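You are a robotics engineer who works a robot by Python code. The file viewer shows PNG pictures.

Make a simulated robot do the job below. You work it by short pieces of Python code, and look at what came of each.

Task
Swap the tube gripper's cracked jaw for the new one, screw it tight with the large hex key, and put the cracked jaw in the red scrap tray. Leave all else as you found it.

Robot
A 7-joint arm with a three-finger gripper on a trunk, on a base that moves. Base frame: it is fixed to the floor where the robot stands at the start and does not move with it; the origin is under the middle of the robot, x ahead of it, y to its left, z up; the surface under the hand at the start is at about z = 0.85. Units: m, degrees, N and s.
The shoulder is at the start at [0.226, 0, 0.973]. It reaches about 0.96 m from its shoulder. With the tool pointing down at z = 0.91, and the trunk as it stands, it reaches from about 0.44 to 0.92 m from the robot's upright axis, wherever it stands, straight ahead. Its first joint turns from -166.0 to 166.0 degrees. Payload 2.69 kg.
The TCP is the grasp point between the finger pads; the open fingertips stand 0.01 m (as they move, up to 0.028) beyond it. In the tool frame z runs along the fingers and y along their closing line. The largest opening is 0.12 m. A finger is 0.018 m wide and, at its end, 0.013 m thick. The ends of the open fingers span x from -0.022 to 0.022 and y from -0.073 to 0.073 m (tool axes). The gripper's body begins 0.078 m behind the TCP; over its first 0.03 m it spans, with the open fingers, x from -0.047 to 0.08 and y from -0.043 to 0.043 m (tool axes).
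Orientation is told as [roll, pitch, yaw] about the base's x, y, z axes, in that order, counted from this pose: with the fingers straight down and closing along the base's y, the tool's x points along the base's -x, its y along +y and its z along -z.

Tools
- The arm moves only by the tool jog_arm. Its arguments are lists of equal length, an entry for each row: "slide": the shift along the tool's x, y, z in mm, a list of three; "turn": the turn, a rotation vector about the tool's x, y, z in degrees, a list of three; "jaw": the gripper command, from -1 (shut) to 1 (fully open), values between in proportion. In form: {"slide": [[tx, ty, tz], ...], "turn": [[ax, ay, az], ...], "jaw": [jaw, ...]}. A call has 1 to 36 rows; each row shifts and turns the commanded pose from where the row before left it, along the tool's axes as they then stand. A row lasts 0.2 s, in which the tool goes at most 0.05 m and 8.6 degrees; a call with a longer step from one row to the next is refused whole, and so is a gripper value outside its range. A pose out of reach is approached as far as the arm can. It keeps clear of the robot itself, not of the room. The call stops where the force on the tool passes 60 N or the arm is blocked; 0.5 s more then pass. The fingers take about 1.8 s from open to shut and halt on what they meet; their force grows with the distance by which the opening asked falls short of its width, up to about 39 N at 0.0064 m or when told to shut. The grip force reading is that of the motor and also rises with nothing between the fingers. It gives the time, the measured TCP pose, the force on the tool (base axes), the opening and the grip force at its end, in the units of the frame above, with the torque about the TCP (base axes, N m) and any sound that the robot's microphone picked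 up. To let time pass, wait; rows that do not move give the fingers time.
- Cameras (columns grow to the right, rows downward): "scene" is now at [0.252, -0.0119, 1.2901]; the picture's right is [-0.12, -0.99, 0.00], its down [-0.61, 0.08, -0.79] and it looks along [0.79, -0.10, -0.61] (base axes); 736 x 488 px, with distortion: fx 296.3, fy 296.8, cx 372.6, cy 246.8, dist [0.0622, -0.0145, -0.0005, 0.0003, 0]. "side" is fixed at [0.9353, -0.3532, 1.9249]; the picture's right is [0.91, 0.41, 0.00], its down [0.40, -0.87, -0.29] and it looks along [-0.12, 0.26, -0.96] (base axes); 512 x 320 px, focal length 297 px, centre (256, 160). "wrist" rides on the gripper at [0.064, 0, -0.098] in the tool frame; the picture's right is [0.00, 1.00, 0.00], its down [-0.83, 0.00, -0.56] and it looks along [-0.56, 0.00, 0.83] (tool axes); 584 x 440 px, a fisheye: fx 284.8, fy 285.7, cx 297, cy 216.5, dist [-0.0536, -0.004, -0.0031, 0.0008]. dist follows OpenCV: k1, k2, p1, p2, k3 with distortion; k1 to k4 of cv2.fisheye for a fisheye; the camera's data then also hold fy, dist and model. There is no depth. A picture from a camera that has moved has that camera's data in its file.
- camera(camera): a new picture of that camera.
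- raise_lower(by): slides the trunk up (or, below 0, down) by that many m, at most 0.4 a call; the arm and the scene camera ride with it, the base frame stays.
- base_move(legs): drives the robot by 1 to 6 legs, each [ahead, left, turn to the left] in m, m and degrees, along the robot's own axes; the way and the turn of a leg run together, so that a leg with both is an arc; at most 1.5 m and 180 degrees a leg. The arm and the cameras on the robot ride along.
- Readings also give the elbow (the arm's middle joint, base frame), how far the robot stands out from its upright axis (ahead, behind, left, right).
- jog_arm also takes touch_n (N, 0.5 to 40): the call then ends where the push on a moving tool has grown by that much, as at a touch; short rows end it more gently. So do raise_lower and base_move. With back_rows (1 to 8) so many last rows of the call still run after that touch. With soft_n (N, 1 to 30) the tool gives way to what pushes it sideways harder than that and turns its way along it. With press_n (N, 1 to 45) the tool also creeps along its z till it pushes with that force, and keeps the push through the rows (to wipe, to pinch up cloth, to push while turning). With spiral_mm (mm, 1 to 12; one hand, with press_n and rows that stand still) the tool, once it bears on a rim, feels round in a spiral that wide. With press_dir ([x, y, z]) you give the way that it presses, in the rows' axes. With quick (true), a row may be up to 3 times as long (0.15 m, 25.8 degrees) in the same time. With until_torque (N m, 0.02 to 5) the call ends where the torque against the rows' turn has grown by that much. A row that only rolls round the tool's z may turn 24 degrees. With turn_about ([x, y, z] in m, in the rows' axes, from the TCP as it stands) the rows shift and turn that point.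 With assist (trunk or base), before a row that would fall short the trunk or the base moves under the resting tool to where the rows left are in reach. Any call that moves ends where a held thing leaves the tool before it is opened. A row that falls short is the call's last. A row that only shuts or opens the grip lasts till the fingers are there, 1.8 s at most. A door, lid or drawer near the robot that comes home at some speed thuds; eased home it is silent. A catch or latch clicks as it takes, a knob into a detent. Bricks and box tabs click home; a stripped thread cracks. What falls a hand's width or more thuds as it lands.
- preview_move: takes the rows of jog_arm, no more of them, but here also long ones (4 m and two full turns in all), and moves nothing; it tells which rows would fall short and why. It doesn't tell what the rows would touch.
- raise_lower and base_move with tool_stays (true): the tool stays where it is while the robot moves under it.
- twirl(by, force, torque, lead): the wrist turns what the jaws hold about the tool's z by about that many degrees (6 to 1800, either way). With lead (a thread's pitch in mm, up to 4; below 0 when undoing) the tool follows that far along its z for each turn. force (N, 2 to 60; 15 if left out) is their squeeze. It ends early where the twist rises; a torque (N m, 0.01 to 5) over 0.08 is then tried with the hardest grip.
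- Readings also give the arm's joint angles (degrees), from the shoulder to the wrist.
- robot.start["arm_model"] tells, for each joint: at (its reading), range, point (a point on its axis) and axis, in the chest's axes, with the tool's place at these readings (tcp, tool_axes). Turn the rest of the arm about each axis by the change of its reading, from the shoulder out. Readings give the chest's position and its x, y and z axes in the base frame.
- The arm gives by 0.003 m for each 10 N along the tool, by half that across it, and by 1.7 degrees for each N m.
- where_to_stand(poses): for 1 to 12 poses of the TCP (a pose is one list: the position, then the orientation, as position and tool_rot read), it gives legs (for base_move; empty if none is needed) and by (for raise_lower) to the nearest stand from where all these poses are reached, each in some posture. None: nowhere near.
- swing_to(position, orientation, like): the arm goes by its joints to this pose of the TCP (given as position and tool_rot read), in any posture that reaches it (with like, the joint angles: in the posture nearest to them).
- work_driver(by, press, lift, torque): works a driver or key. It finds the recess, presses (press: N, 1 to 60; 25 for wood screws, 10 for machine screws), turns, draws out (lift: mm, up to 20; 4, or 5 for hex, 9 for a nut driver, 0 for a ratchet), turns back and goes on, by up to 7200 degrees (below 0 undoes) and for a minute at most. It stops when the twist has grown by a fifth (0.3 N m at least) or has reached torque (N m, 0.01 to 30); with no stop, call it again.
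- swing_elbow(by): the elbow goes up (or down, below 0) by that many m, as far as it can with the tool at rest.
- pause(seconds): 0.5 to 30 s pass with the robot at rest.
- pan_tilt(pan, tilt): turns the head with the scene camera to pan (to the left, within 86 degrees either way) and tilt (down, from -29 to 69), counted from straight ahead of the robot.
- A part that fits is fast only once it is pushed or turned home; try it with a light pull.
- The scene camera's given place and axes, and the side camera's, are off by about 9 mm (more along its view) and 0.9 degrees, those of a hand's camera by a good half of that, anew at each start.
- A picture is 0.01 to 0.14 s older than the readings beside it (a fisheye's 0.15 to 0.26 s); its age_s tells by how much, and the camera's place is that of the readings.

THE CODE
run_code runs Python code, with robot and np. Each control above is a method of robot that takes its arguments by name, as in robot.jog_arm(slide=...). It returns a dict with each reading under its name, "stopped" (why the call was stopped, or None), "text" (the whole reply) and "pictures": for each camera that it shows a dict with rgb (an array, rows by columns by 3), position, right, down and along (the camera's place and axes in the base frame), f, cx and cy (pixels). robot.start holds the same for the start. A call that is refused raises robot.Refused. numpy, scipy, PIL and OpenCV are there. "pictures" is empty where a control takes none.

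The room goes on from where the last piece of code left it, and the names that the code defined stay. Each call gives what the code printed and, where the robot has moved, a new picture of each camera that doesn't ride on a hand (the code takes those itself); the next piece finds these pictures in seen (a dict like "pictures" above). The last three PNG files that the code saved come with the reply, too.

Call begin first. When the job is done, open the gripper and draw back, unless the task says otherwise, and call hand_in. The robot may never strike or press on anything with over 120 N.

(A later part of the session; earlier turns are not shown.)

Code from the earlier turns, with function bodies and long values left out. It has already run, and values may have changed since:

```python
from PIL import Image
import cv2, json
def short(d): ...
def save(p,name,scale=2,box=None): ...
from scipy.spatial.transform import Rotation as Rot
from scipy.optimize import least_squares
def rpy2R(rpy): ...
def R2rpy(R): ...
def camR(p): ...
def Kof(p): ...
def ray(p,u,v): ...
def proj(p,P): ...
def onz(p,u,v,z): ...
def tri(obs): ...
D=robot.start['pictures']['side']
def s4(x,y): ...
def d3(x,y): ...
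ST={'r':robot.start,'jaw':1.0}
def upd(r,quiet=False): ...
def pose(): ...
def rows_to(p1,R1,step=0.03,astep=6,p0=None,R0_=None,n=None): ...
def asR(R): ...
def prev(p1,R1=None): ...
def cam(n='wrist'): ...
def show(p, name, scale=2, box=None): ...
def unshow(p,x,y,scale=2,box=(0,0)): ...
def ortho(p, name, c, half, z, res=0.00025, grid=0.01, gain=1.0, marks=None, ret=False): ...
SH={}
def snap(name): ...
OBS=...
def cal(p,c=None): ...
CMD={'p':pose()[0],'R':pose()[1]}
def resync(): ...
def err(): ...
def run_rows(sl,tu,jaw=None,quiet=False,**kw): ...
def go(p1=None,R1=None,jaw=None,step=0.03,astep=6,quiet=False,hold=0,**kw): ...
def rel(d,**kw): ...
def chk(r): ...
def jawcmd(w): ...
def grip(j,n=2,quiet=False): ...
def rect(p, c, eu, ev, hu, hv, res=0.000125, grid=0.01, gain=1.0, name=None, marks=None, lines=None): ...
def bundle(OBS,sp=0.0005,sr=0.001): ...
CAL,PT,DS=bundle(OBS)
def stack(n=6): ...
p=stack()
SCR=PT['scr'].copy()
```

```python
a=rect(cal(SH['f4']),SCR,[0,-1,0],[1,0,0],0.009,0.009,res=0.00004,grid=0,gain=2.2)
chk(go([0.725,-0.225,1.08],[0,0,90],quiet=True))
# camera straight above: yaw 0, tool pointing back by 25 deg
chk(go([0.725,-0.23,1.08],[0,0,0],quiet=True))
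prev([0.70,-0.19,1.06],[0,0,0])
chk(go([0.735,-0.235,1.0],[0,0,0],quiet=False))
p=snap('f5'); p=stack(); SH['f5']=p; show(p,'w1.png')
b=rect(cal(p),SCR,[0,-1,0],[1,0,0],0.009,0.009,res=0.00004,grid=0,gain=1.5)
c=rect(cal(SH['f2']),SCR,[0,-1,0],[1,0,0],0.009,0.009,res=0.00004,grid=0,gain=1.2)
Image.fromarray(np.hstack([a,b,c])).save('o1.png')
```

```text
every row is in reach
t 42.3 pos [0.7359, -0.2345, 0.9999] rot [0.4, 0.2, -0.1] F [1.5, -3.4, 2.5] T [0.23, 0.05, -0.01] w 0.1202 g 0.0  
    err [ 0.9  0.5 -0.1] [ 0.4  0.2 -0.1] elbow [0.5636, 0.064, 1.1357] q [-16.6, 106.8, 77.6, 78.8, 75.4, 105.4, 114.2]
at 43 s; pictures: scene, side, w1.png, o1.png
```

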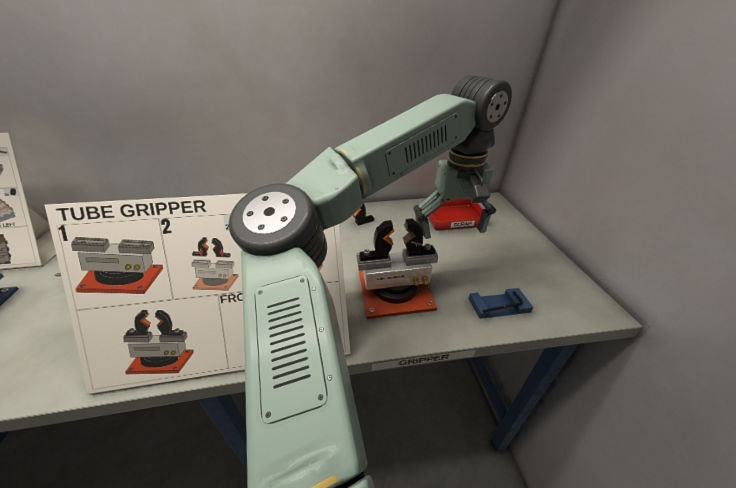

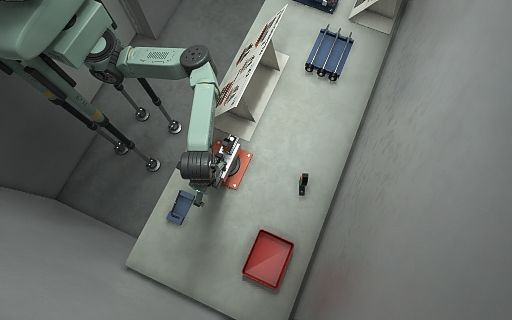

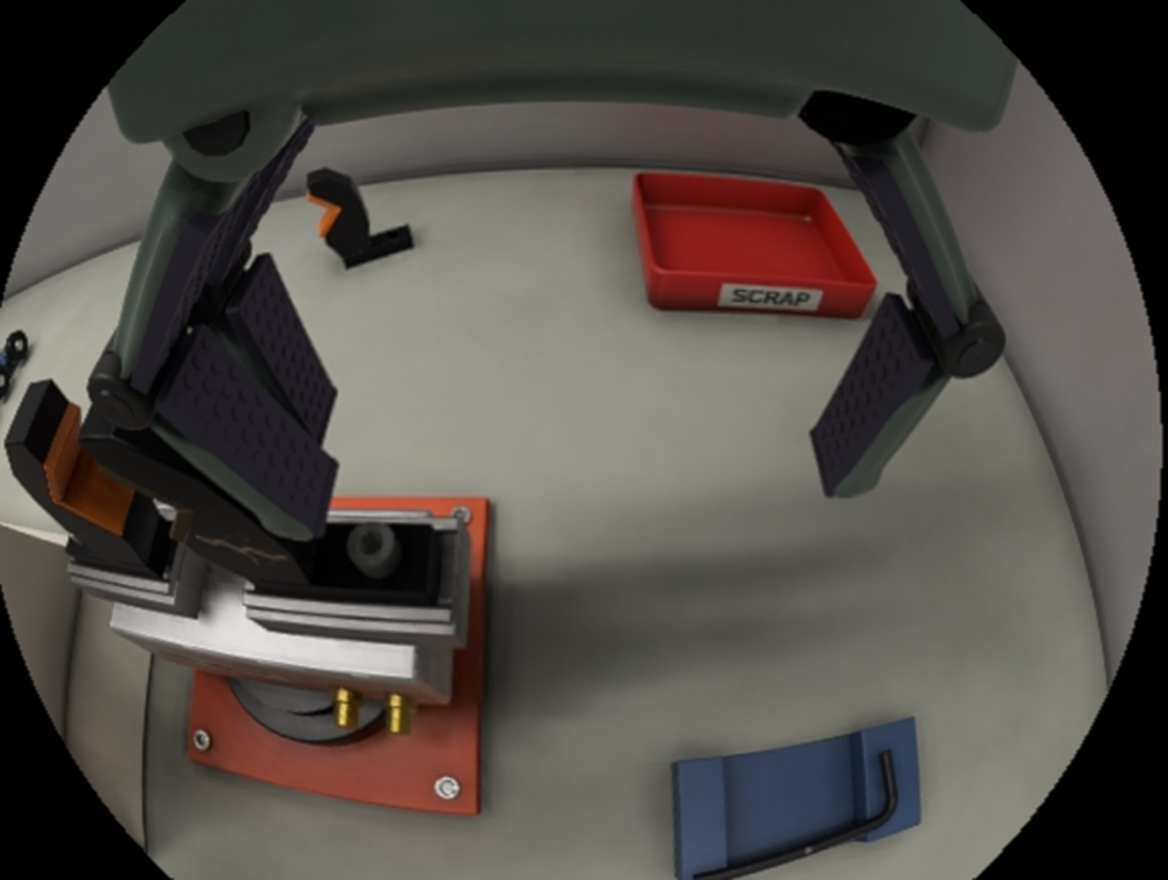

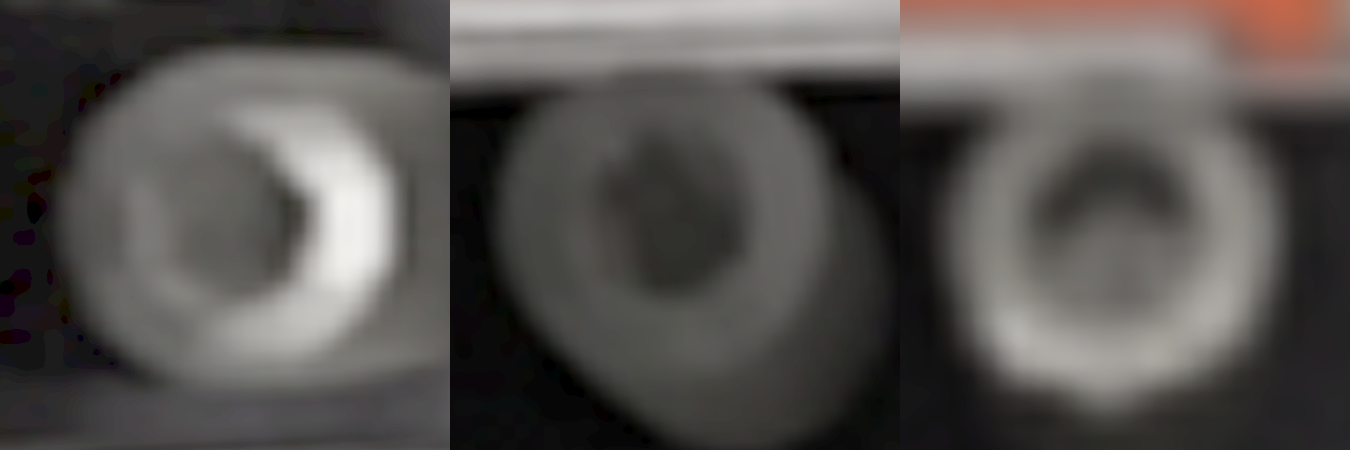

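```python
chk(go([0.735,-0.26,1.03],[0,0,0]))
chk(go([0.68,-0.30,1.06],[0,0,0]))
def Rshort(psi):
    a=np.radians(psi); z=np.array([np.cos(a),np.sin(a),0]); y=np.array([0,0,1.]); return np.c_[np.cross(y,z),y,z]
def Rlong(psi,alpha=0):
    a=np.radians(psi); z=np.array([np.cos(a),np.sin(a),0]); x=np.array([0,0,1.]); R=np.c_[x,np.cross(z,x),z]
    return R@Rot.from_euler('y',-alpha,degrees=True).as_matrix()
def P6(p,R): return list(map(float,p))+list(map(float,R2rpy(R)))
AM=robot.start['arm_model']
def fk(q,chest=None):
    T=np.eye(4); pts=[]
    for i in range(7):
        a=np.array(AM['axis'][i]);a=a/np.linalg.norm(a);p=np.array(AM['point'][i]); pts.append(T[:3,:3]@p+T[:3,3])
        Rr=Rot.from_rotvec(a*np.radians(q[i]-AM['at'][i])).as_matrix(); M=np.eye(4);M[:3,:3]=Rr;M[:3,3]=p-Rr@p; T=T@M
    c=np.array(ST['r']['chest position'] if chest is None else chest)
    return T[:3,:3]@np.array(AM['tcp'])+T[:3,3]+c, T[:3,:3]@np.array(AM['tool_axes']).T, np.array(pts)+c
print(fk(ST['r']['joint angles']))
lo,hi=np.array(AM['range']).T
def ik(p,R,q0,chest=None,w=1e-4):
    def f(q):
        a,B,_=fk(q,chest); return np.r_[(a-p)*10,Rot.from_matrix(B@R.T).as_rotvec()*2,w*(q-q0)/57]
    s=least_squares(f,np.clip(q0,lo+2.1,hi-2.1),bounds=(lo+2,hi-2)); return s.x,np.linalg.norm(s.fun[:6])
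import warnings; warnings.filterwarnings('ignore')
q0=np.array(ST['r']['joint angles'])
for ch in ([0.125,0,1.02],[0.0,-0.1,1.02],[0.125,-0.18,1.02],[0.0,-0.2,1.02]):
    print('chest',ch)
    for psi in (-30,0,30,60,90):
        R=Rshort(psi); p=SCR+[0,0,0.031]-R@np.array([0.05,0,0.018])
        q,e=ik(p,R,np.array([-30,100,80,120,110,80,0.]),ch,w=1e-2); print(psi,q.round(0),round(e,3),fk(q,ch)[2][3].round(2))
```

```text
t 43.6 pos [0.7354, -0.2586, 1.0306] rot [0.1, 0.2, -0.2] F [-0.6, -0.7, 0.3] T [-0.03, 0.01, -0.01] w 0.1201 g 0.0  
    err [0.4 1.4 0.6] [ 0.1  0.2 -0.2] elbow [0.564, 0.0342, 1.1462] q [-12.0, 109.3, 77.1, 72.8, 74.5, 107.5, 114.7]
t 44.6 pos [0.6817, -0.2981, 1.0592] rot [0.1, 0.1, -0.2] F [-0.1, -0.5, -0.6] T [0.0, 0.0, -0.02] w 0.1201 g 0.0  
    err [ 1.7  1.9 -0.8] [ 0.1  0.1 -0.2] elbow [0.5566, 0.0184, 1.1699] q [-8.7, 112.2, 75.0, 76.5, 70.8, 108.9, 106.0]
(array([ 0.6813, -0.2979,  1.0582]), array([[-1.    , -0.0007, -0.0006],
       [-0.0007,  1.    ,  0.0029],
       [ 0.0006,  0.0029, -1.    ]]), array([[ 0.2251,  0.0001,  1.1225],
       [ 0.2251,  0.0001,  1.0225],
       [ 0.3239,  0.0152,  1.0633],
       [ 0.5563,  0.0163,  1.167 ],
       [ 0.6175, -0.0758,  1.2149],
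       [ 0.6815, -0.2986,  1.2936],
       [ 0.6814, -0.2984,  1.2236]]))
chest [0.125, 0, 1.02]
-30 [ 65.  19. -51. 145. 162.  71. -69.] 0.152 [ 0.31 -0.11  0.69]
0 [111.  96. -96. 135. 162.  25.  20.] 0.0 [ 0.13 -0.35  1.06]
30 [ -1. 122. 116. 112. 133. 113. 141.] 0.292 [ 0.54 -0.03  1.2 ]
60 [ 24. 122. 145.  77. 102. 113. 139.] 0.398 [ 0.51 -0.15  1.19]
90 [ 20. 122. 145.  68.  89. 113. 138.] 0.94 [ 0.52 -0.13  1.19]
chest [0.0, -0.1, 1.02]
-30 [-36.  30.  41. 128. 146.  56. -91.] 0.0 [0.28 0.   0.72]
0 [  76.  120. -111.  125.  162.   49.   46.] 0.001 [ 0.21 -0.4   1.19]
30 [-11. 122. 123. 104. 142. 101. 144.] 0.0 [ 0.42 -0.07  1.19]
60 [  8. 114. 136.  69. 124. 112. 150.] 0.0 [ 0.43 -0.17  1.15]
90 [ 24.  93. 145.  11. 122. 113. 170.] 0.283 [ 0.42 -0.27  1.01]
chest [0.125, -0.18, 1.02]
-30 [-64.  20.  48. 145. 126.  65. -82.] 0.119 [ 0.31 -0.06  0.69]
0 [  81.  122. -108.  145.  162.   62.   42.] 0.293 [ 0.31 -0.48  1.2 ]
30 [-33. 122. 107. 134. 147. 113. 142.] 0.108 [ 0.5  -0.04  1.2 ]
60 [-20. 122. 116. 109. 126. 113. 139.] 0.624 [ 0.53 -0.1   1.2 ]
90 [  3. 122. 145.  76.  95. 113. 136.] 0.707 [ 0.54 -0.22  1.19]
chest [0.0, -0.2, 1.02]
-30 [-51.  32.  42. 125. 128.  55. -82.] 0.0 [ 0.25 -0.05  0.73]
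0 [  63.  122. -116.  128.  162.   61.   48.] 0.215 [ 0.27 -0.47  1.2 ]
30 [-28. 122. 118. 113. 151.  98. 145.] 0.0 [ 0.39 -0.08  1.2 ]
60 [ -4. 121. 136.  82. 124. 107. 145.] 0.0 [ 0.42 -0.2   1.18]
90 [ 15.  95. 145.  15. 121. 113. 170.] 0.109 [ 0.44 -0.31  1.02]
at 45 s; pictures: scene, side
```

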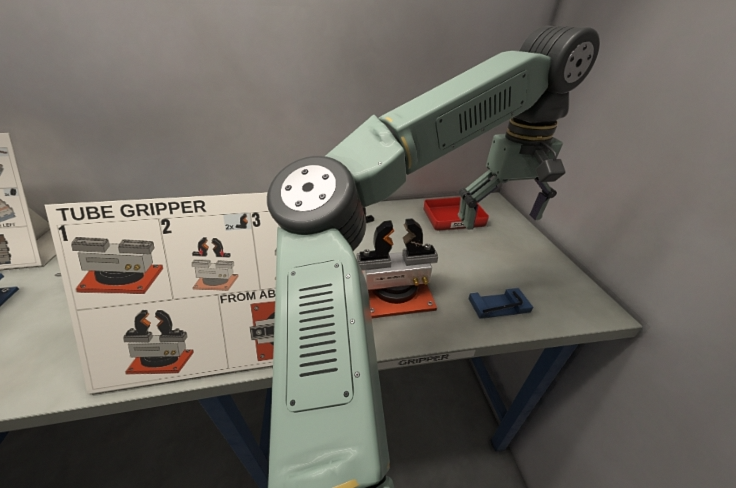

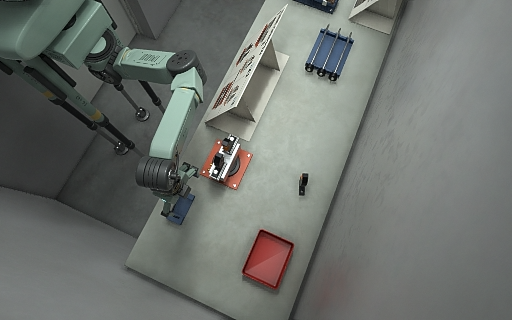

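```python
print('floor corner',onz(D,170/3,598/3,0),onz(D,300/3,410/3,0),onz(D,410/3,712/3,0))
q=cal(SH['k2']); print(onz(*unshow(q,136,778),0),onz(*unshow(q,160,590),0),onz(*unshow(q,358,130),0))
q=cal(SH['f0']); print(onz(*unshow(q,155,808),0),onz(*unshow(q,346,170),0))
def path_ik(poses,q0,ch,w=3e-2,n=6):
    q=np.array(q0,float); p0,Ra,_=fk(q,ch)
    for p,R in poses:
        rv=Rot.from_matrix(Ra.T@R).as_rotvec(); em=0
        for t in np.linspace(0,1,n+1)[1:]:
            q,e=ik(p0+(p-p0)*t,Ra@Rot.from_rotvec(rv*t).as_matrix(),q,ch,w); em=max(em,e)
        p0,Ra=p,R
        print('  ',p.round(2),q.round(0),round(em,3),'elbow',fk(q,ch)[2][3].round(2))
for ch in ([-0.05,-0.15,1.02],[-0.075,-0.2,1.02],[-0.125,-0.15,1.02]):
    print(ch)
    ps=[(np.array([0.626,-0.325,0.89]),rpy2R([0,0,85])),(np.array([0.626,-0.325,1.05]),rpy2R([0,0,85]))]
    for psi in (30,0,-30,30,60):
        R=Rshort(psi); ps.append((SCR+[0,0,0.031]-R@np.array([0.05,0,0.018]),R))
    for psi in (30,0,60):
        R=Rlong(psi); ps.append((SCR+[0,0,0.045]-R@np.array([0.0,0,0.018]),R))
    path_ik(ps,q0,ch)
```

```text
floor corner [-0.3721 -0.6083  0.    ] [-0.3553 -0.1224  0.    ] [ 0.2254 -0.5996  0.    ]
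[-0.3443 -0.6082  0.    ] [-0.3423 -0.1254  0.    ] [-0.4217  2.1358  0.    ]
[-0.3474 -0.6038  0.    ] [-0.4134  2.1425  0.    ]
[-0.05, -0.15, 1.02]
   [ 0.63 -0.32  0.89] [-22. 103.  90.  76.  78.  93.  41.] 0.0 elbow [ 0.39 -0.05  1.1 ]
   [ 0.63 -0.32  1.05] [-16. 114.  84.  60.  71. 107.  47.] 0.0 elbow [ 0.37 -0.09  1.17]
   [ 0.73 -0.24  1.  ] [-15. 122. 126.  99. 145.  92. 145.] 0.001 elbow [ 0.36 -0.1   1.19]
   [ 0.71 -0.23  1.  ] [-40. 122. 110. 117. 162.  69. 151.] 0.257 elbow [0.31 0.02 1.2 ]
   [ 0.68 -0.22  1.  ] [-63. 111.  95. 117. 162.  22. 170.] 0.528 elbow [0.23 0.14 1.15]
   [ 0.73 -0.24  1.  ] [-19. 116. 118.  99. 152.  96. 151.] 0.463 elbow [ 0.37 -0.07  1.16]
   [ 0.76 -0.23  1.  ] [ -1. 106. 121.  62. 143. 111. 161.] 0.0 elbow [ 0.4  -0.18  1.1 ]
   [ 0.71 -0.19  1.02] [-11. 122. 145. 108. 157. 102. 170.] 1.78 elbow [ 0.37 -0.11  1.19]
   [ 0.71 -0.18  1.02] [-12. 122. 145. 109. 162.  99. 170.] 1.816 elbow [ 0.37 -0.1   1.19]
   [ 0.72 -0.2   1.02] [ -1. 122. 145.  99. 125. 110. 170.] 1.966 elbow [ 0.37 -0.16  1.19]
[-0.075, -0.2, 1.02]
   [ 0.63 -0.32  0.89] [-25. 102.  90.  72.  79.  94.  47.] 0.0 elbow [ 0.36 -0.08  1.09]
   [ 0.63 -0.32  1.05] [-19. 114.  84.  56.  73. 107.  54.] 0.0 elbow [ 0.35 -0.13  1.17]
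   [ 0.73 -0.24  1.  ] [-20. 122. 127.  97. 148.  86. 145.] 0.001 elbow [ 0.33 -0.12  1.19]
   [ 0.71 -0.23  1.  ] [-45. 122. 110. 113. 162.  61. 152.] 0.327 elbow [ 0.27 -0.    1.2 ]
   [ 0.68 -0.22  1.  ] [-66. 111.  97. 110. 162.  13. 170.] 0.552 elbow [0.2  0.09 1.15]
   [ 0.73 -0.24  1.  ] [-24. 116. 119.  97. 154.  90. 151.] 0.488 elbow [ 0.34 -0.09  1.16]
   [ 0.76 -0.23  1.  ] [ -5. 105. 121.  60. 145. 105. 162.] 0.0 elbow [ 0.38 -0.2   1.1 ]
   [ 0.71 -0.19  1.02] [-17. 122. 145. 105. 162.  95. 170.] 1.764 elbow [ 0.34 -0.12  1.19]
   [ 0.71 -0.18  1.02] [-16. 122. 145. 104. 162.  93. 170.] 1.865 elbow [ 0.34 -0.13  1.19]
   [ 0.72 -0.2   1.02] [ -7. 122. 145.  98. 133. 105. 170.] 2.001 elbow [ 0.35 -0.18  1.19]
[-0.125, -0.15, 1.02]
   [ 0.63 -0.32  0.89] [-10. 101.  92.  50.  81.  96.  55.] 0.0 elbow [ 0.33 -0.12  1.08]
   [ 0.63 -0.32  1.05] [  8. 112.  93.  13.  82. 111.  73.] 0.008 elbow [ 0.3  -0.23  1.15]
   [ 0.73 -0.24  1.  ] [ -5. 122. 140.  81. 140.  78. 145.] 0.234 elbow [ 0.3  -0.15  1.19]
   [ 0.71 -0.23  1.  ] [-31. 122. 119. 102. 162.  59. 148.] 0.242 elbow [ 0.26 -0.01  1.2 ]
   [ 0.68 -0.22  1.  ] [-54. 111. 100. 101. 162.  14. 170.] 0.514 elbow [0.2  0.1  1.14]
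   [ 0.73 -0.24  1.  ] [-11. 115. 127.  81. 149.  83. 152.] 0.452 elbow [ 0.31 -0.11  1.15]
   [ 0.76 -0.23  1.  ] [ 17.  97. 145.  21. 126.  88. 170.] 0.013 elbow [ 0.31 -0.27  1.04]
   [ 0.71 -0.19  1.02] [-13. 122. 145.  97. 162.  84. 170.] 1.816 elbow [ 0.29 -0.09  1.19]
   [ 0.71 -0.18  1.02] [-12. 122. 145.  96. 162.  81. 170.] 1.819 elbow [ 0.29 -0.1   1.19]
   [ 0.72 -0.2   1.02] [ -5. 122. 145.  93. 136.  95. 170.] 2.172 elbow [ 0.3  -0.14  1.19]
at 45 s; pictures: none, as the robot has not moved
```

```python
AX=np.array(AM['axis'],float);AX/=np.linalg.norm(AX,axis=1)[:,None];PTS=np.array(AM['point'],float)
def rodr(a,t):
    K=np.array([[0,-a[2],a[1]],[a[2],0,-a[0]],[-a[1],a[0],0]]); return np.eye(3)+np.sin(t)*K+(1-np.cos(t))*K@K
def fkJ(q,st):
    bx,by,h,cz=st; Rr=rodr([0,0,1.],np.radians(h)); t=np.array([bx,by,0])+Rr@np.array([0.1225,0,cz])
    ps=[];ax=[]
    for i in range(7):
        ps.append(Rr@PTS[i]+t); ax.append(Rr@AX[i]); M=rodr(AX[i],np.radians(q[i]-AM['at'][i])); t=t+Rr@(PTS[i]-M@PTS[i]); Rr=Rr@M
    p=Rr@np.array(AM['tcp'])+t; ps=np.array(ps);ax=np.array(ax)
    return p,Rr@np.array(AM['tool_axes']).T,np.vstack([np.cross(ax,p-ps).T,ax.T]),ps
mid=(lo+hi)/2;hw=(hi-lo)/2
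def ik2(p,R,q,st,it=40,cen=0.3):
    q=np.array(q,float)
    for k in range(it):
        a,B,J,ps=fkJ(q,st); e=np.r_[p-a,0.3*Rot.from_matrix(R@B.T).as_rotvec()]; J=J*np.array([1,1,1,.3,.3,.3])[:,None]
        Ji=J.T@np.linalg.inv(J@J.T+1e-4*np.eye(6)); u=(q-mid)/hw
        dq=Ji@e+(np.eye(7)-Ji@J)@(-cen*u**9*(k<it-5))
        m=np.abs(dq).max(); dq*=min(1,0.3/max(m,1e-9)); q=np.clip(q+np.degrees(dq),lo,hi)
    a,B,J,ps=fkJ(q,st); return q,np.linalg.norm(np.r_[p-a,0.3*Rot.from_matrix(R@B.T).as_rotvec()]),ps
def keyR(eL,eS):
    eL=np.array(eL,float);eS=np.array(eS,float); return np.c_[eL,eS,np.cross(eL,eS)]
def az(b): return np.array([np.cos(np.radians(b)),np.sin(np.radians(b)),0])
DOWN=np.array([0,0,-1.])
def graspK(side,alpha,s=0.048,roll=30,zt=0.018):
    c,sn=np.cos(np.radians(roll)),np.sin(np.radians(roll))
    z=np.array([0,sn,c]); y=side*np.array([0,c,-sn]); z=np.cos(np.radians(alpha))*z+np.sin(np.radians(alpha))*np.array([1.,0,0])
    return np.array([s,0,0])-zt*z,np.c_[np.cross(y,z),y,z]
KO=np.array([0.6305,-0.3725,0.871]); KR=keyR(az(96.9),az(6.9))
def tp(o,K,g): return o+K@g[0],K@g[1]
def pshort(b,g,h=0.031): return tp(SCR+[0,0,h],keyR(az(b),DOWN),g)
def plong(b,g,h=0.089): return tp(SCR+[0,0,h],keyR(DOWN,az(b)),g)
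def track(poses,q,st,n=4):
    out=[];p0,Ra=fkJ(q,st)[:2]
    for p,R in poses:
        rv=Rot.from_matrix(Ra.T@R).as_rotvec(); em=0;mm=999
        for t in np.linspace(0,1,n+1)[1:]:
            q,e,ps=ik2(p0+(p-p0)*t,Ra@Rot.from_rotvec(rv*t).as_matrix(),q,st,it=18); em=max(em,e); mm=min(mm,np.min(hw-np.abs(q-mid)))
        p0,Ra=p,R; out.append((q.round(0),round(em,3),round(mm),ps[3].round(2)))
    return out
import time;t0=time.time()
for st in [(0,0,0,1.02),(0,-0.27,60,1.02),(0,-0.27,90,1.02),(0,-0.27,60,0.85),(0,-0.2,0,0.8)]:
  for side in (1,-1):
    g=graspK(side,0); qs=np.array([-9+st[2],112,89,94,68,89,95-(-side*90)+0.]); qs[6]=np.clip(qs[6],-170,170)
    p,R=tp(KO,KR,g); qs=ik2(p,R,qs,st)[0]
    ps=[(p,R)]+[pshort(b,g) for b in (-60,-90,-120,-90,-60,-30)]
    print(st,side)
    for o in track(ps,qs,st): print('   ',*o)
print(time.time()-t0)
```

```text
(0, 0, 0, 1.02) 1
    [ -8. 109.  91. 115. 100.  93. 156.] 0.0 15 [0.56 0.01 1.14]
    [  8. 124. 126. 107. 102.  99. 172.] 0.738 0 [ 0.53 -0.07  1.2 ]
    [ 20. 124. 141. 135. 104.  86. 172.] 0.725 0 [ 0.51 -0.13  1.2 ]
    [ 35. 124. 147. 147. 113.  71. 172.] 0.756 0 [ 0.47 -0.2   1.2 ]
    [ 15. 124. 133. 135. 104.  92. 172.] 0.706 0 [ 0.52 -0.1   1.2 ]
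    [ 10. 124. 128. 108.  98.  99. 172.] 0.729 0 [ 0.52 -0.08  1.2 ]
    [ 10. 124. 122.  79.  91. 114. 172.] 0.776 0 [ 0.52 -0.08  1.21]
(0, 0, 0, 1.02) -1
    [ -8. 107.  90. 115. 102.  95. -24.] 0.0 17 [0.57 0.01 1.13]
    [-10. 120.  96. 106. 113. 109. 151.] 0.0 4 [0.54 0.02 1.2 ]
    [-29. 118.  84. 127. 124.  90. 166.] 0.0 5 [0.52 0.12 1.19]
    [-56. 124.  82. 137. 126.  42. 172.] 0.059 0 [0.42 0.22 1.23]
    [-29. 118.  84. 127. 124.  90. 166.] 0.027 0 [0.52 0.12 1.19]
    [-10. 120.  96. 106. 113. 109. 151.] 0.0 4 [0.54 0.02 1.2 ]
    [  7. 124. 117.  79.  95. 115. 142.] 0.001 0 [ 0.52 -0.07  1.21]
(0, -0.27, 60, 1.02) 1
    [ 39. 111.  94. 109. 102.  82. 172.] 0.003 0 [0.44 0.01 1.15]
    [ 65. 124. 141. 101. 107.  82. 172.] 0.766 0 [ 0.42 -0.13  1.2 ]
    [ 78. 124. 147. 128. 107.  73. 172.] 0.769 0 [ 0.4  -0.19  1.2 ]
    [ 85. 124. 147. 147. 115.  62. 172.] 0.851 0 [ 0.39 -0.23  1.2 ]
    [ 78. 124. 147. 131. 105.  79. 172.] 0.782 0 [ 0.4  -0.19  1.2 ]
    [ 71. 124. 147. 104. 101.  83. 172.] 0.748 0 [ 0.42 -0.16  1.2 ]
    [ 67. 123. 133.  65.  93. 100. 172.] 0.853 0 [ 0.42 -0.14  1.2 ]
(0, -0.27, 60, 1.02) -1
    [ 39. 103.  89. 109. 107.  90.  -6.] 0.0 21 [0.45 0.02 1.1 ]
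    [ 41. 118.  99.  97. 121.  96. 164.] 0.0 6 [ 0.43 -0.    1.18]
    [ 20. 124.  94. 117. 124.  65. 172.] 0.009 0 [0.36 0.09 1.22]
    [  4. 124. 100. 121. 130.  16. 172.] 0.122 0 [0.31 0.16 1.22]
    [ 20. 124.  94. 117. 124.  65. 172.] 0.103 0 [0.36 0.09 1.22]
    [ 41. 118.  99.  97. 121.  96. 164.] 0.001 0 [ 0.43 -0.    1.18]
    [ 61. 117. 116.  66. 108. 107. 157.] 0.0 6 [ 0.44 -0.11  1.17]
(0, -0.27, 90, 1.02) 1
    [ 80. 113. 106.  84.  96.  72. 172.] 0.079 0 [ 0.34 -0.02  1.15]
    [ 99. 124. 147.  75. 103.  64. 172.] 0.861 0 [ 0.31 -0.11  1.2 ]
    [106. 124. 147.  95. 105.  56. 172.] 0.883 0 [ 0.3  -0.15  1.2 ]
    [115. 124. 147. 129. 113.  58. 172.] 0.914 0 [ 0.28 -0.2   1.2 ]
    [107. 124. 147. 102. 108.  59. 172.] 0.872 0 [ 0.3  -0.16  1.2 ]
    [101. 124. 145.  67.  97.  71. 172.] 0.907 0 [ 0.31 -0.13  1.2 ]
    [110. 103. 115.  19. 124.  98.   1.] 0.942 0 [ 0.32 -0.2   1.08]
(0, -0.27, 90, 1.02) -1
    [ 78. 100.  91.  84. 109.  85.  10.] 0.0 24 [ 0.35 -0.01  1.08]
    [ 87. 117. 115.  67. 116.  80. 172.] 0.011 0 [ 0.33 -0.06  1.17]
    [ 67. 124. 113.  92. 117.  51. 172.] 0.057 0 [0.29 0.04 1.21]
    [ 60. 124. 127. 102. 138.   5. 163.] 0.2 0 [0.28 0.08 1.2 ]
    [ 67. 124. 113.  92. 117.  51. 172.] 0.186 0 [0.29 0.04 1.21]
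    [ 87. 117. 115.  67. 116.  80. 172.] 0.03 0 [ 0.33 -0.06  1.17]
    [110. 104. 122.  19. 118.  96. 170.] 0.063 0 [ 0.32 -0.2   1.09]
(0, -0.27, 60, 0.85) 1
    [ 39. 116.  75.  98.  93.  98. 172.] 0.069 0 [0.42 0.01 1.01]
    [ 61. 124. 132.  98. 106.  90. 172.] 0.839 0 [ 0.42 -0.11  1.03]
    [ 59. 124. 127. 127. 104.  91. 172.] 0.858 0 [ 0.42 -0.1   1.03]
    [ 43. 124. 108. 138. 110.  83. 172.] 0.973 0 [ 0.41 -0.02  1.04]
    [ 57. 124. 124. 121. 108.  95. 172.] 0.927 0 [ 0.42 -0.09  1.03]
    [ 61. 124. 129.  98. 101.  97. 172.] 0.856 0 [ 0.42 -0.11  1.03]
    [ 69. 124. 132.  57.  96. 106. 172.] 0.901 0 [ 0.41 -0.15  1.03]
(0, -0.27, 60, 0.85) -1
    [ 40. 113.  73.  98.  95. 101.   5.] 0.0 11 [0.43 0.   1.  ]
    [ 42. 124.  88.  82. 114.  99. 172.] 0.062 0 [ 0.4  -0.02  1.05]
    [ 18. 124.  76. 102. 105.  72. 172.] 0.146 0 [0.35 0.09 1.06]
    [  5. 115.  64. 106.  91.  54. 172.] 0.316 0 [0.32 0.17 1.01]
    [ 18. 124.  76. 102. 105.  72. 172.] 0.254 0 [0.35 0.09 1.06]
    [ 42. 124.  88.  82. 114.  99. 172.] 0.12 0 [ 0.4  -0.02  1.05]
    [ 68. 124. 116.  45. 109. 111. 172.] 0.051 0 [ 0.41 -0.15  1.04]
(0, -0.2, 0, 0.8) 1
    [-41. 111.  52. 119.  82. 111. 172.] 0.05 0 [ 0.49 -0.01  0.95]
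    [-45. 122.  59. 106. 112. 112.   7.] 0.802 0 [ 0.45 -0.01  1.01]
    [-58. 110.  44. 117. 105.  94.  29.] 0.0 4 [0.42 0.07 0.95]
    [-64.  97.  36. 115.  86.  81.  62.] 0.0 18 [0.39 0.11 0.87]
    [-58. 110.  44. 117. 105.  94.  29.] 0.0 14 [0.42 0.07 0.95]
    [-45. 122.  59. 106. 112. 112.   7.] 0.0 2 [ 0.45 -0.01  1.01]
    [-29. 124.  81.  85. 108. 115.  -9.] 0.103 0 [ 0.5  -0.09  1.01]
(0, -0.2, 0, 0.8) -1
    [-46. 117.  54. 119.  79. 104.   3.] 0.0 7 [0.46 0.   0.98]
    [-49. 124.  61. 106. 107. 106. 172.] 0.077 0 [ 0.44 -0.    1.02]
    [-71. 122.  48. 117.  95.  78. 172.] 0.177 0 [0.35 0.07 1.01]
    [-62.  95.  35. 115.  88.  83. 172.] 0.364 0 [0.41 0.1  0.86]
    [-71. 122.  48. 117.  95.  78. 172.] 0.317 0 [0.35 0.07 1.01]
    [-49. 124.  61. 106. 107. 106. 172.] 0.146 0 [ 0.44 -0.    1.02]
    [-29. 124.  81.  85. 108. 115. 171.] 0.104 0 [ 0.5  -0.09  1.01]
5.339422225952148
at 45 s; pictures: none, as the robot has not moved
```

```python
def best_ik(p,R,st,seeds=None):
    out=[]
    for q7 in (-120,0,120):
        q,e,ps=ik2(p,R,np.array([-10+st[2],110,95,95,100,90,q7]),st,it=50)
        out.append((e>0.001,-np.min(hw-np.abs(q-mid)),e,q,ps))
    out.sort(key=lambda t:(t[0],t[2] if t[0] else t[1])); o=out[0]
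    return o[3].round(0),round(o[2],3),round(-o[1]),o[4][3].round(2),o[4][5].round(2)
for st in [(0,0,0,1.02),(0,-0.25,0,1.02),(0,-0.25,30,1.02),(0,-0.25,60,1.02),(0,-0.25,80,1.02)]:
    print(st)
    for al in (25,35):
        g=graspK(1,al,s=0.04)
        print('  pick',al,*best_ik(*tp(KO,KR,g),st))
        print('  long',al,*best_ik(*plong(120,g),st))
    print('  H1  ',*best_ik(SCR+[0,0,0.115],rpy2R([0,0,0]),st))
grip(jawcmd(0.006),2); p=snap('closed'); show(p,'w1.png')
save(cam('scene'),'s.png',6,(450,110,600,250))
```

```text
(0, 0, 0, 1.02)
  pick 25 [ 12. 115. 107.  93.  85. 106. 158.] 0.0 9 [ 0.54 -0.1   1.16] [ 0.52 -0.45  1.07]
  long 25 [  4. 124. 115.  91.  93. 115.  46.] 0.061 0 [ 0.53 -0.05  1.21] [ 0.62 -0.38  1.1 ]
  pick 35 [ 20. 115. 116.  83.  79. 110. 161.] 0.0 5 [ 0.52 -0.15  1.16] [ 0.54 -0.49  1.05]
  long 35 [ -2. 124. 106.  90.  90. 115.  47.] 0.035 0 [ 0.53 -0.02  1.21] [ 0.63 -0.36  1.15]
  H1   [-23. 118.  77.  75.  65. 109. 120.] 0.0 6 [0.53 0.09 1.19] [ 0.72 -0.18  1.32]
(0, -0.25, 0, 1.02)
  pick 25 [-32. 115.  93. 130.  94. 103. 161.] 0.0 9 [ 0.52 -0.11  1.17] [ 0.52 -0.45  1.07]
  long 25 [-44. 124.  92. 119. 110. 115.  54.] 0.002 0 [ 0.46 -0.07  1.22] [ 0.61 -0.38  1.13]
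  pick 35 [-24. 118. 100. 124.  89. 108. 158.] 0.0 6 [ 0.53 -0.15  1.18] [ 0.54 -0.49  1.05]
  long 35 [-48. 122.  86. 116. 105. 113.  59.] 0.0 2 [ 0.45 -0.05  1.21] [ 0.62 -0.36  1.17]
  H1   [-54. 117.  73.  82.  64. 109. 144.] 0.0 6 [ 0.44 -0.01  1.19] [ 0.72 -0.18  1.32]
(0, -0.25, 30, 1.02)
  pick 25 [ 18. 115. 100. 112.  91. 104. 161.] 0.0 9 [ 0.52 -0.1   1.17] [ 0.52 -0.45  1.07]
  long 25 [  8. 124. 102. 105. 105. 115.  51.] 0.026 0 [ 0.49 -0.06  1.22] [ 0.61 -0.38  1.12]
  pick 35 [ 26. 117. 108. 105.  86. 108. 161.] 0.0 7 [ 0.52 -0.15  1.17] [ 0.54 -0.49  1.05]
  long 35 [  4. 124.  95. 102. 100. 115.  54.] 0.0 0 [ 0.48 -0.04  1.22] [ 0.62 -0.36  1.17]
  H1   [ -8. 117.  76.  75.  66. 109. 135.] 0.0 6 [0.46 0.03 1.19] [ 0.72 -0.18  1.32]
(0, -0.25, 60, 1.02)
  pick 25 [ 63. 113. 108.  86.  93. 101. 172.] 0.006 0 [ 0.44 -0.11  1.15] [ 0.52 -0.45  1.07]
  long 25 [ 58. 121. 115.  77. 108. 113.  61.] 0.0 2 [ 0.43 -0.08  1.19] [ 0.61 -0.38  1.13]
  pick 35 [ 72. 113. 117.  76.  89. 107. 172.] 0.018 0 [ 0.44 -0.16  1.15] [ 0.54 -0.49  1.05]
  long 35 [ 54. 120. 108.  75. 104. 111.  64.] 0.0 4 [ 0.43 -0.06  1.19] [ 0.62 -0.36  1.17]
  H1   [ 48. 118.  89.  43.  71. 110. 146.] 0.0 5 [ 0.43 -0.02  1.19] [ 0.72 -0.18  1.32]
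(0, -0.25, 80, 1.02)
  pick 25 [  89.  102.  101.   65.  107.  105. -172.] 0.003 0 [ 0.38 -0.12  1.09] [ 0.52 -0.45  1.07]
  long 25 [ 89. 113. 118.  51. 116. 108.  75.] 0.0 7 [ 0.37 -0.11  1.14] [ 0.61 -0.38  1.13]
  pick 35 [ 100.  105.  116.   51.   98.  107. -169.] 0.0 3 [ 0.36 -0.18  1.1 ] [ 0.54 -0.49  1.05]
  long 35 [ 87. 113. 113.  48. 111. 106.  78.] 0.0 9 [ 0.37 -0.11  1.15] [ 0.62 -0.36  1.17]
  H1   [ 92. 115.  93.   2.  86. 113. 166.] 0.044 0 [ 0.35 -0.13  1.17] [ 0.68 -0.18  1.32]
t 46.5 pos [0.6815, -0.2982, 1.0595] rot [0.1, 0.2, -0.2] F [0.0, 0.2, -0.5] T [0.02, 0.02, 0.03] w 0.006 g 0.0
at 47 s; pictures: scene, side, w1.png, s.png
```

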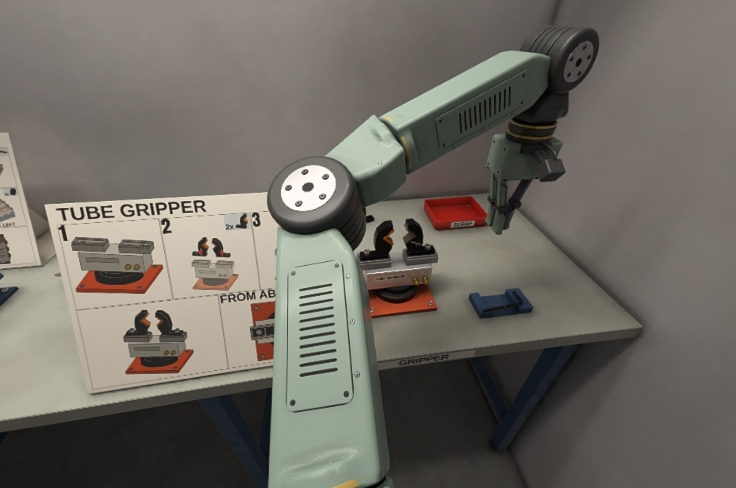

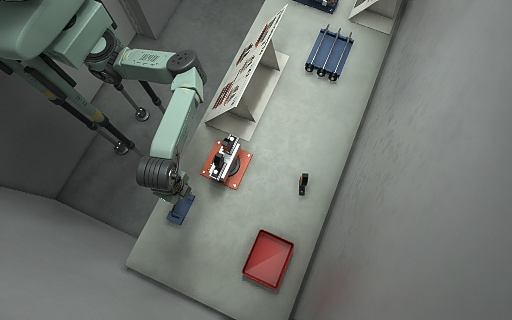

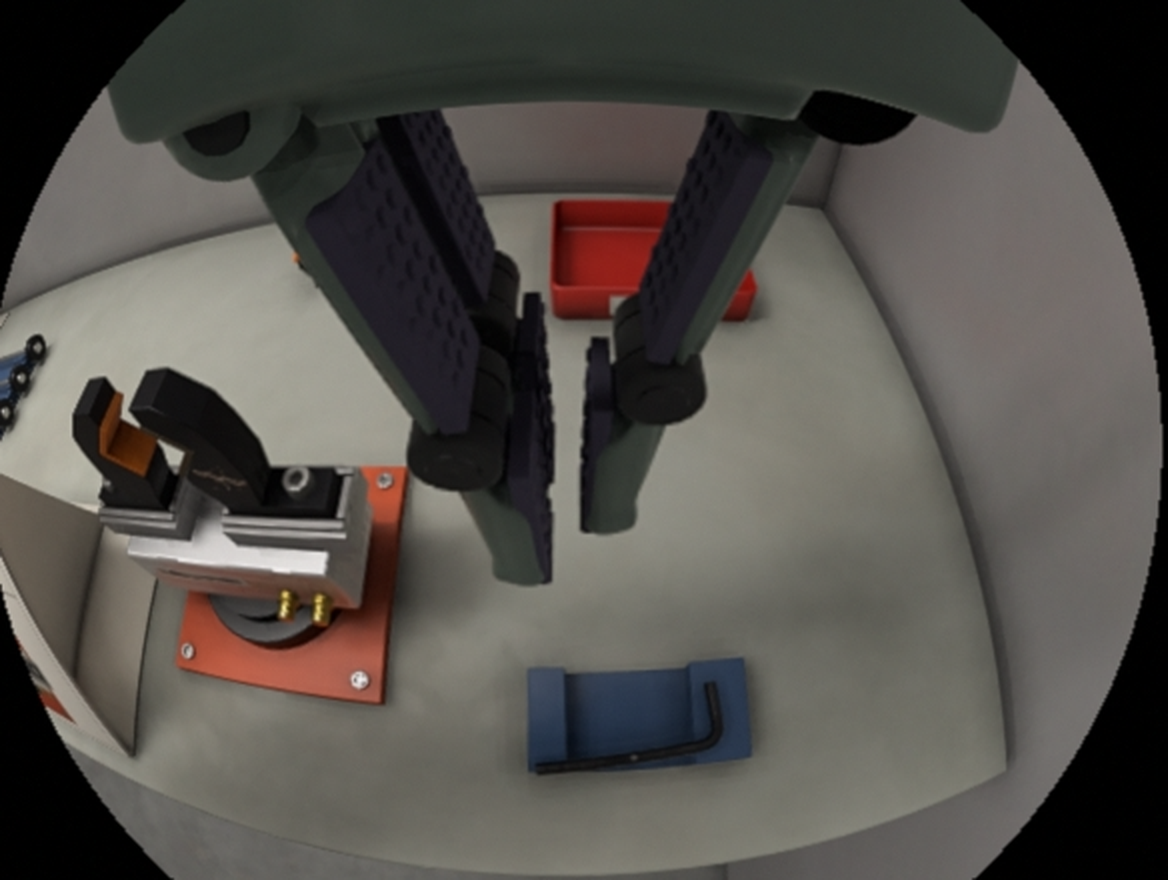

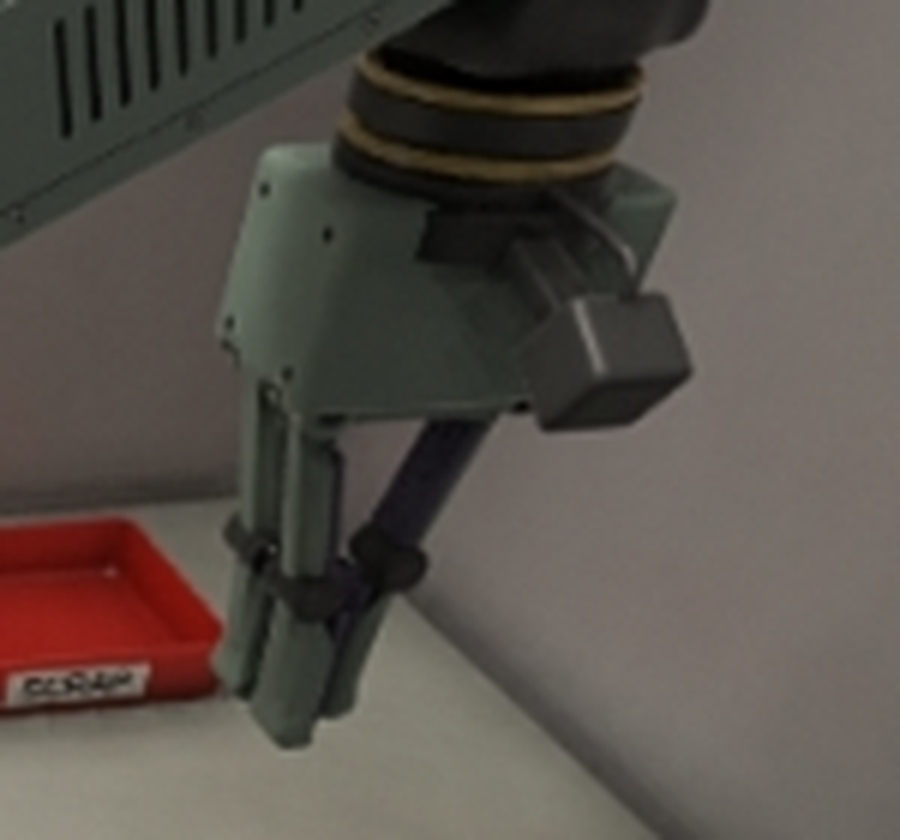

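```python
def toolcam(p=None):
    ps=[s for s in SH.values() if 'tp' in s and s.get('model')=='fisheye']
    pos=np.mean([s['tR'].T@(s['position']-s['tp']) for s in ps],0)
    Rm=Rot.from_matrix([camR(s)@s['tR'] for s in ps]).mean().as_matrix()
    q=dict(SH['k1'] if p is None else p); q['position']=pos; q['right'],q['down'],q['along']=Rm
    return cal(q)
TC=toolcam(); print(TC['position'],camR(TC))
def onplane(p,u,v,n,d):
    o,r=ray(p,u,v); n=np.array(n,float); return o+r*(d-o@n)/(r@n)
for nm,uv,y in [('open pair near tip near corner',(292,541),.06),('open pair near tip far',(306,474),.06),('open pair far tip near',(316,444),.06),('open pair far tip far',(332,387),.06),('single tip near',(832,491),-.06),('single tip far',(815,428),-.06),('single root far',(895,292),-.06),('pair near root near',(172,416),.06)]:
    print(nm,onplane(*unshow(TC,*uv),[0,1,0],y)*1000)
for nm,uv,x in [('pair tip in',(551,581),.022),('pair tip out',(495,578),.022),('pair knuckle',(455,462),.022),('single tip in',(582,530),.009),('single tip out',(635,526),.009),('single knuckle',(662,395),.009),('single pad root',(592,405),.009),('single far root',(592,339),-.009),('pair far root',(540,294),-.022)]:
    print(nm,onplane(*unshow(TC,*uv),[1,0,0],x)*1000)
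chk(go([0.74,-0.33,0.96],[0,0,0],quiet=True))
chk(go([0.74,-0.33,0.89],[0,0,0]))
r=go([0.74,-0.33,0.868],[0,0,0],step=0.002,touch_n=3); print(r['text'])
```

```text
[ 0.0665 -0.002  -0.0978] [[ 0.0017  1.     -0.0009]
 [-0.8279  0.0009 -0.5609]
 [-0.5609  0.0016  0.8279]]
open pair near tip near corner [21.1523 60.      6.6555]
open pair near tip far [ 4.4443 60.      5.6285]
open pair far tip near [-4.5192 60.      6.4594]
open pair far tip far [-21.7764  60.       5.8519]
single tip near [  9.3288 -60.       4.5899]
single tip far [ -8.1659 -60.       4.8351]
single root far [ -4.7571 -60.     -41.8971]
pair near root near [ 23.6501  60.     -42.5782]
pair tip in [22.      2.9017 21.3186]
pair tip out [22.     15.2832 20.0134]
pair knuckle [ 22.      15.4967 -27.7623]
single tip in [ 9.     -4.059  21.9964]
single tip out [  9.     -16.2682  20.0321]
single knuckle [  9.     -16.2924 -27.4119]
single pad root [  9.      -5.0716 -24.7023]
single far root [ -9.      -5.5093 -21.8457]
pair far root [-22.       4.7724 -21.9198]
t 49.5 pos [0.7389, -0.3297, 0.8885] rot [0.2, 0.2, -0.2] F [-0.6, 0.4, -0.2] T [0.0, 0.0, 0.0] w 0.006 g 0.0  
    err [-1.1  0.3 -1.5] [ 0.2  0.2 -0.2] elbow [0.5823, -0.0074, 1.084] q [-4.5, 99.2, 86.4, 73.6, 82.1, 96.2, 110.3]
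t 51.7 pos [0.7393, -0.3293, 0.8761] rot [0.1, 0.1, -0.2] F [-0.1, -0.3, 0.0] T [0.0, -0.02, -0.01] w 0.006 g 0.0 STOP: stopped in row 9: the force on the tool changed by as much as was asked; the commanded pose now lies on the row's line, as far along as the tool got
    err [0. 0. 0.] [0. 0. 0.] elbow [0.5839, -0.0047, 1.0768] q [-4.8, 98.3, 87.1, 74.4, 82.8, 95.1, 110.0]
time_s: 51.7
position: [0.7393, -0.3293, 0.8761]
tool_rot: [0.1, 0.1, -0.2]
wrist_force: [-0.1, -0.3, 0.0]
torque: [0.0, -0.02, -0.01]
gripper_width: 0.006
grasp_force: 0.0
joint angles: [-4.8, 98.3, 87.1, 74.4, 82.8, 95.1, 110.0]
elbow: [0.5839, -0.0047, 1.0768]
joints allow a turn about the tool's z of: [60.0, -290.0]
trunk travel left (down, up): [-0.6, 0.013]
robot x, y, heading: [0.0031, 0.0006, 0.2]
stands out: [0.786, 0.306, 0.306, 0.376]
chest position: [0.125, 0.0001, 1.0225]
chest axes: [[1.0, 0.0, 0.0], [0.0, 1.0, 0.0], [0.0, 0.0, 1.0]]
head pan, tilt: [-7.1, 37.6]
stopped in row 9: the force on the tool changed by as much as was asked; the commanded pose now lies on the row's line, as far along as the tool got
at 52 s; pictures: scene, side
```

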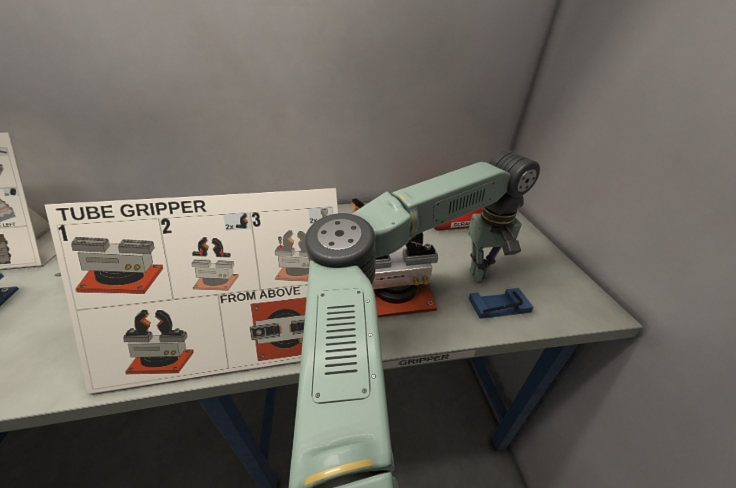

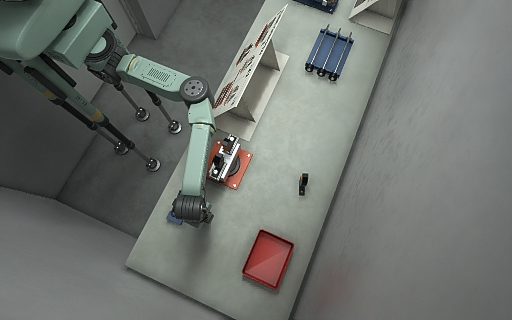

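```python
def feel(z0,z1,f=2.5,step=0.0007):
    p=CMD['p'].copy(); p[2]=z0; chk(go(p,quiet=True)); p[2]=z1
    r=go(p,step=step,touch_n=f,quiet=True); print('touch',r['position'],r['wrist_force'],bool(r['stopped'])); return r
chk(rel([0,0,0.004],quiet=True)); feel(0.880,0.870)
chk(go([0.74,-0.33,0.92],[0,0,0],quiet=True))
chk(go([0.657,-0.328,0.92],[0,0,0],quiet=True)); feel(0.89,0.872)
chk(go([0.657,-0.328,0.92],[0,0,0],quiet=True))
chk(go([0.657,-0.286,0.92],[0,0,0],quiet=True)); feel(0.902,0.884)
chk(go([0.657,-0.286,0.93],[0,0,0],quiet=True))
```

```text
STOP stopped in row 8: the force on the tool changed by as much as was asked; the commanded pose now lies on the row's line, as far along as the tool got
touch [0.7395, -0.3282, 0.8772] [1.1, 0.5, 0.8] True
STOP stopped in row 17: the force on the tool changed by as much as was asked; the commanded pose now lies on the row's line, as far along as the tool got
touch [0.6561, -0.3278, 0.8803] [-0.5, -0.7, 1.2] True
STOP stopped in row 12: the force on the tool changed by as much as was asked; the commanded pose now lies on the row's line, as far along as the tool got
touch [0.6583, -0.2865, 0.8946] [0.7, 0.3, 0.4] True
at 68 s; pictures: scene, side
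```

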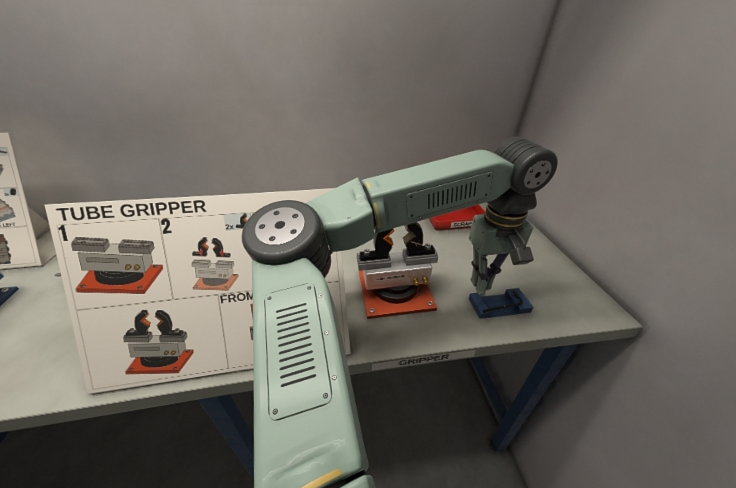

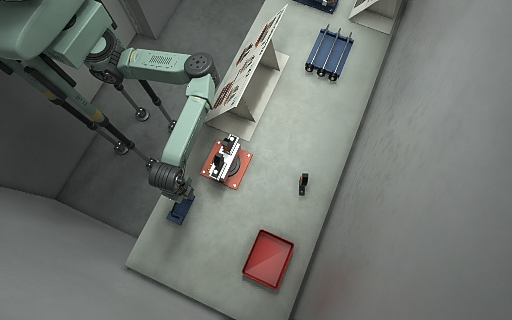

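```python
g=graspK(1,35,s=0.04,zt=0.019)
for st in [(0,-0.25,-30,1.03),(0,-0.25,-15,1.03),(0,-0.25,0,1.03),(-0.02,-0.26,0,1.03),(-0.02,-0.26,45,1.03),(-0.02,-0.26,60,1.03)]:
    print(st)
    print('  pick',*best_ik(*tp(KO,KR,g),st))
    print('  long',*best_ik(*plong(120,g),st))
    print('  long+',*best_ik(*plong(120,g,h=0.11),st))
    print('  H1  ',*best_ik(SCR+[0,0,0.135],rpy2R([0,0,30]),st))
print(robot.where_to_stand(poses=[P6(*tp(KO,KR,g)),P6(*plong(120,g)),P6(*plong(120,g,h=0.11))])['text'])
```

```text
(0, -0.25, -30, 1.03)
  pick [-73. 117. 100. 130. 100. 103. 170.] 0.0 2 [ 0.45 -0.17  1.19] [ 0.54 -0.49  1.05]
  long [-91. 116.  85. 114. 116. 105.  71.] 0.0 8 [ 0.38 -0.1   1.19] [ 0.62 -0.37  1.17]
  long+ [-91. 116.  82. 113. 115. 106.  74.] 0.0 8 [ 0.38 -0.1   1.19] [ 0.62 -0.37  1.19]
  H1   [-86. 118.  79.  66.  67. 110. 133.] 0.0 5 [ 0.4  -0.12  1.21] [ 0.72 -0.18  1.34]
(0, -0.25, -15, 1.03)
  pick [-49. 117. 100. 129.  94. 106. 162.] 0.0 7 [ 0.5  -0.16  1.19] [ 0.54 -0.49  1.05]
  long [-71. 119.  85. 118. 110. 109.  64.] 0.0 5 [ 0.42 -0.07  1.21] [ 0.62 -0.37  1.17]
  long+ [-71. 120.  82. 116. 109. 110.  66.] 0.0 4 [ 0.42 -0.07  1.21] [ 0.62 -0.37  1.19]
  H1   [-72. 118.  75.  76.  65. 109. 123.] 0.0 6 [ 0.41 -0.06  1.21] [ 0.72 -0.18  1.34]
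(0, -0.25, 0, 1.03)
  pick [-23. 117. 102. 124.  90. 107. 158.] 0.0 7 [ 0.53 -0.16  1.19] [ 0.54 -0.49  1.05]
  long [-48. 121.  87. 117. 105. 112.  57.] 0.0 3 [ 0.46 -0.05  1.22] [ 0.62 -0.37  1.17]
  long+ [-48. 122.  84. 116. 104. 113.  60.] 0.0 2 [ 0.45 -0.05  1.23] [ 0.62 -0.37  1.19]
  H1   [-54. 118.  73.  80.  63. 109. 115.] 0.0 6 [ 0.43 -0.02  1.21] [ 0.72 -0.18  1.34]
(-0.02, -0.26, 0, 1.03)
  pick [-25. 117. 102. 122.  92. 106. 161.] 0.0 7 [ 0.51 -0.16  1.19] [ 0.54 -0.49  1.05]
  long [-47. 120.  88. 114. 107. 111.  60.] 0.0 4 [ 0.44 -0.06  1.21] [ 0.62 -0.37  1.17]
  long+ [-48. 121.  85. 112. 107. 112.  63.] 0.0 3 [ 0.43 -0.06  1.22] [ 0.62 -0.37  1.19]
  H1   [-52. 118.  76.  75.  65. 109. 118.] 0.0 6 [ 0.42 -0.04  1.21] [ 0.72 -0.18  1.34]
(-0.02, -0.26, 45, 1.03)
  pick [ 48. 115. 113.  90.  89. 106. 169.] 0.0 3 [ 0.47 -0.15  1.17] [ 0.54 -0.49  1.05]
  long [ 29. 121. 103.  88. 104. 112.  60.] 0.0 3 [ 0.45 -0.05  1.21] [ 0.62 -0.37  1.17]
  long+ [ 29. 122. 101.  87. 104. 113.  62.] 0.0 2 [ 0.44 -0.05  1.22] [ 0.62 -0.37  1.19]
  H1   [ 22. 119.  85.  55.  68. 110. 113.] 0.0 5 [ 0.44 -0.01  1.21] [ 0.72 -0.18  1.34]
(-0.02, -0.26, 60, 1.03)
  pick [ 71. 112. 118.  74.  90. 105. 172.] 0.03 0 [ 0.42 -0.16  1.15] [ 0.54 -0.49  1.05]
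  long [ 54. 118. 108.  72. 106. 110.  66.] 0.0 5 [ 0.41 -0.07  1.19] [ 0.62 -0.37  1.17]
  long+ [ 54. 120. 107.  71. 106. 111.  68.] 0.0 4 [ 0.41 -0.07  1.2 ] [ 0.62 -0.37  1.19]
  H1   [ 55. 119.  98.  27.  70. 112. 125.] 0.0 3 [ 0.41 -0.08  1.2 ] [ 0.72 -0.18  1.34]
legs: []
by: 0.0
at 68 s; pictures: scene, side
```

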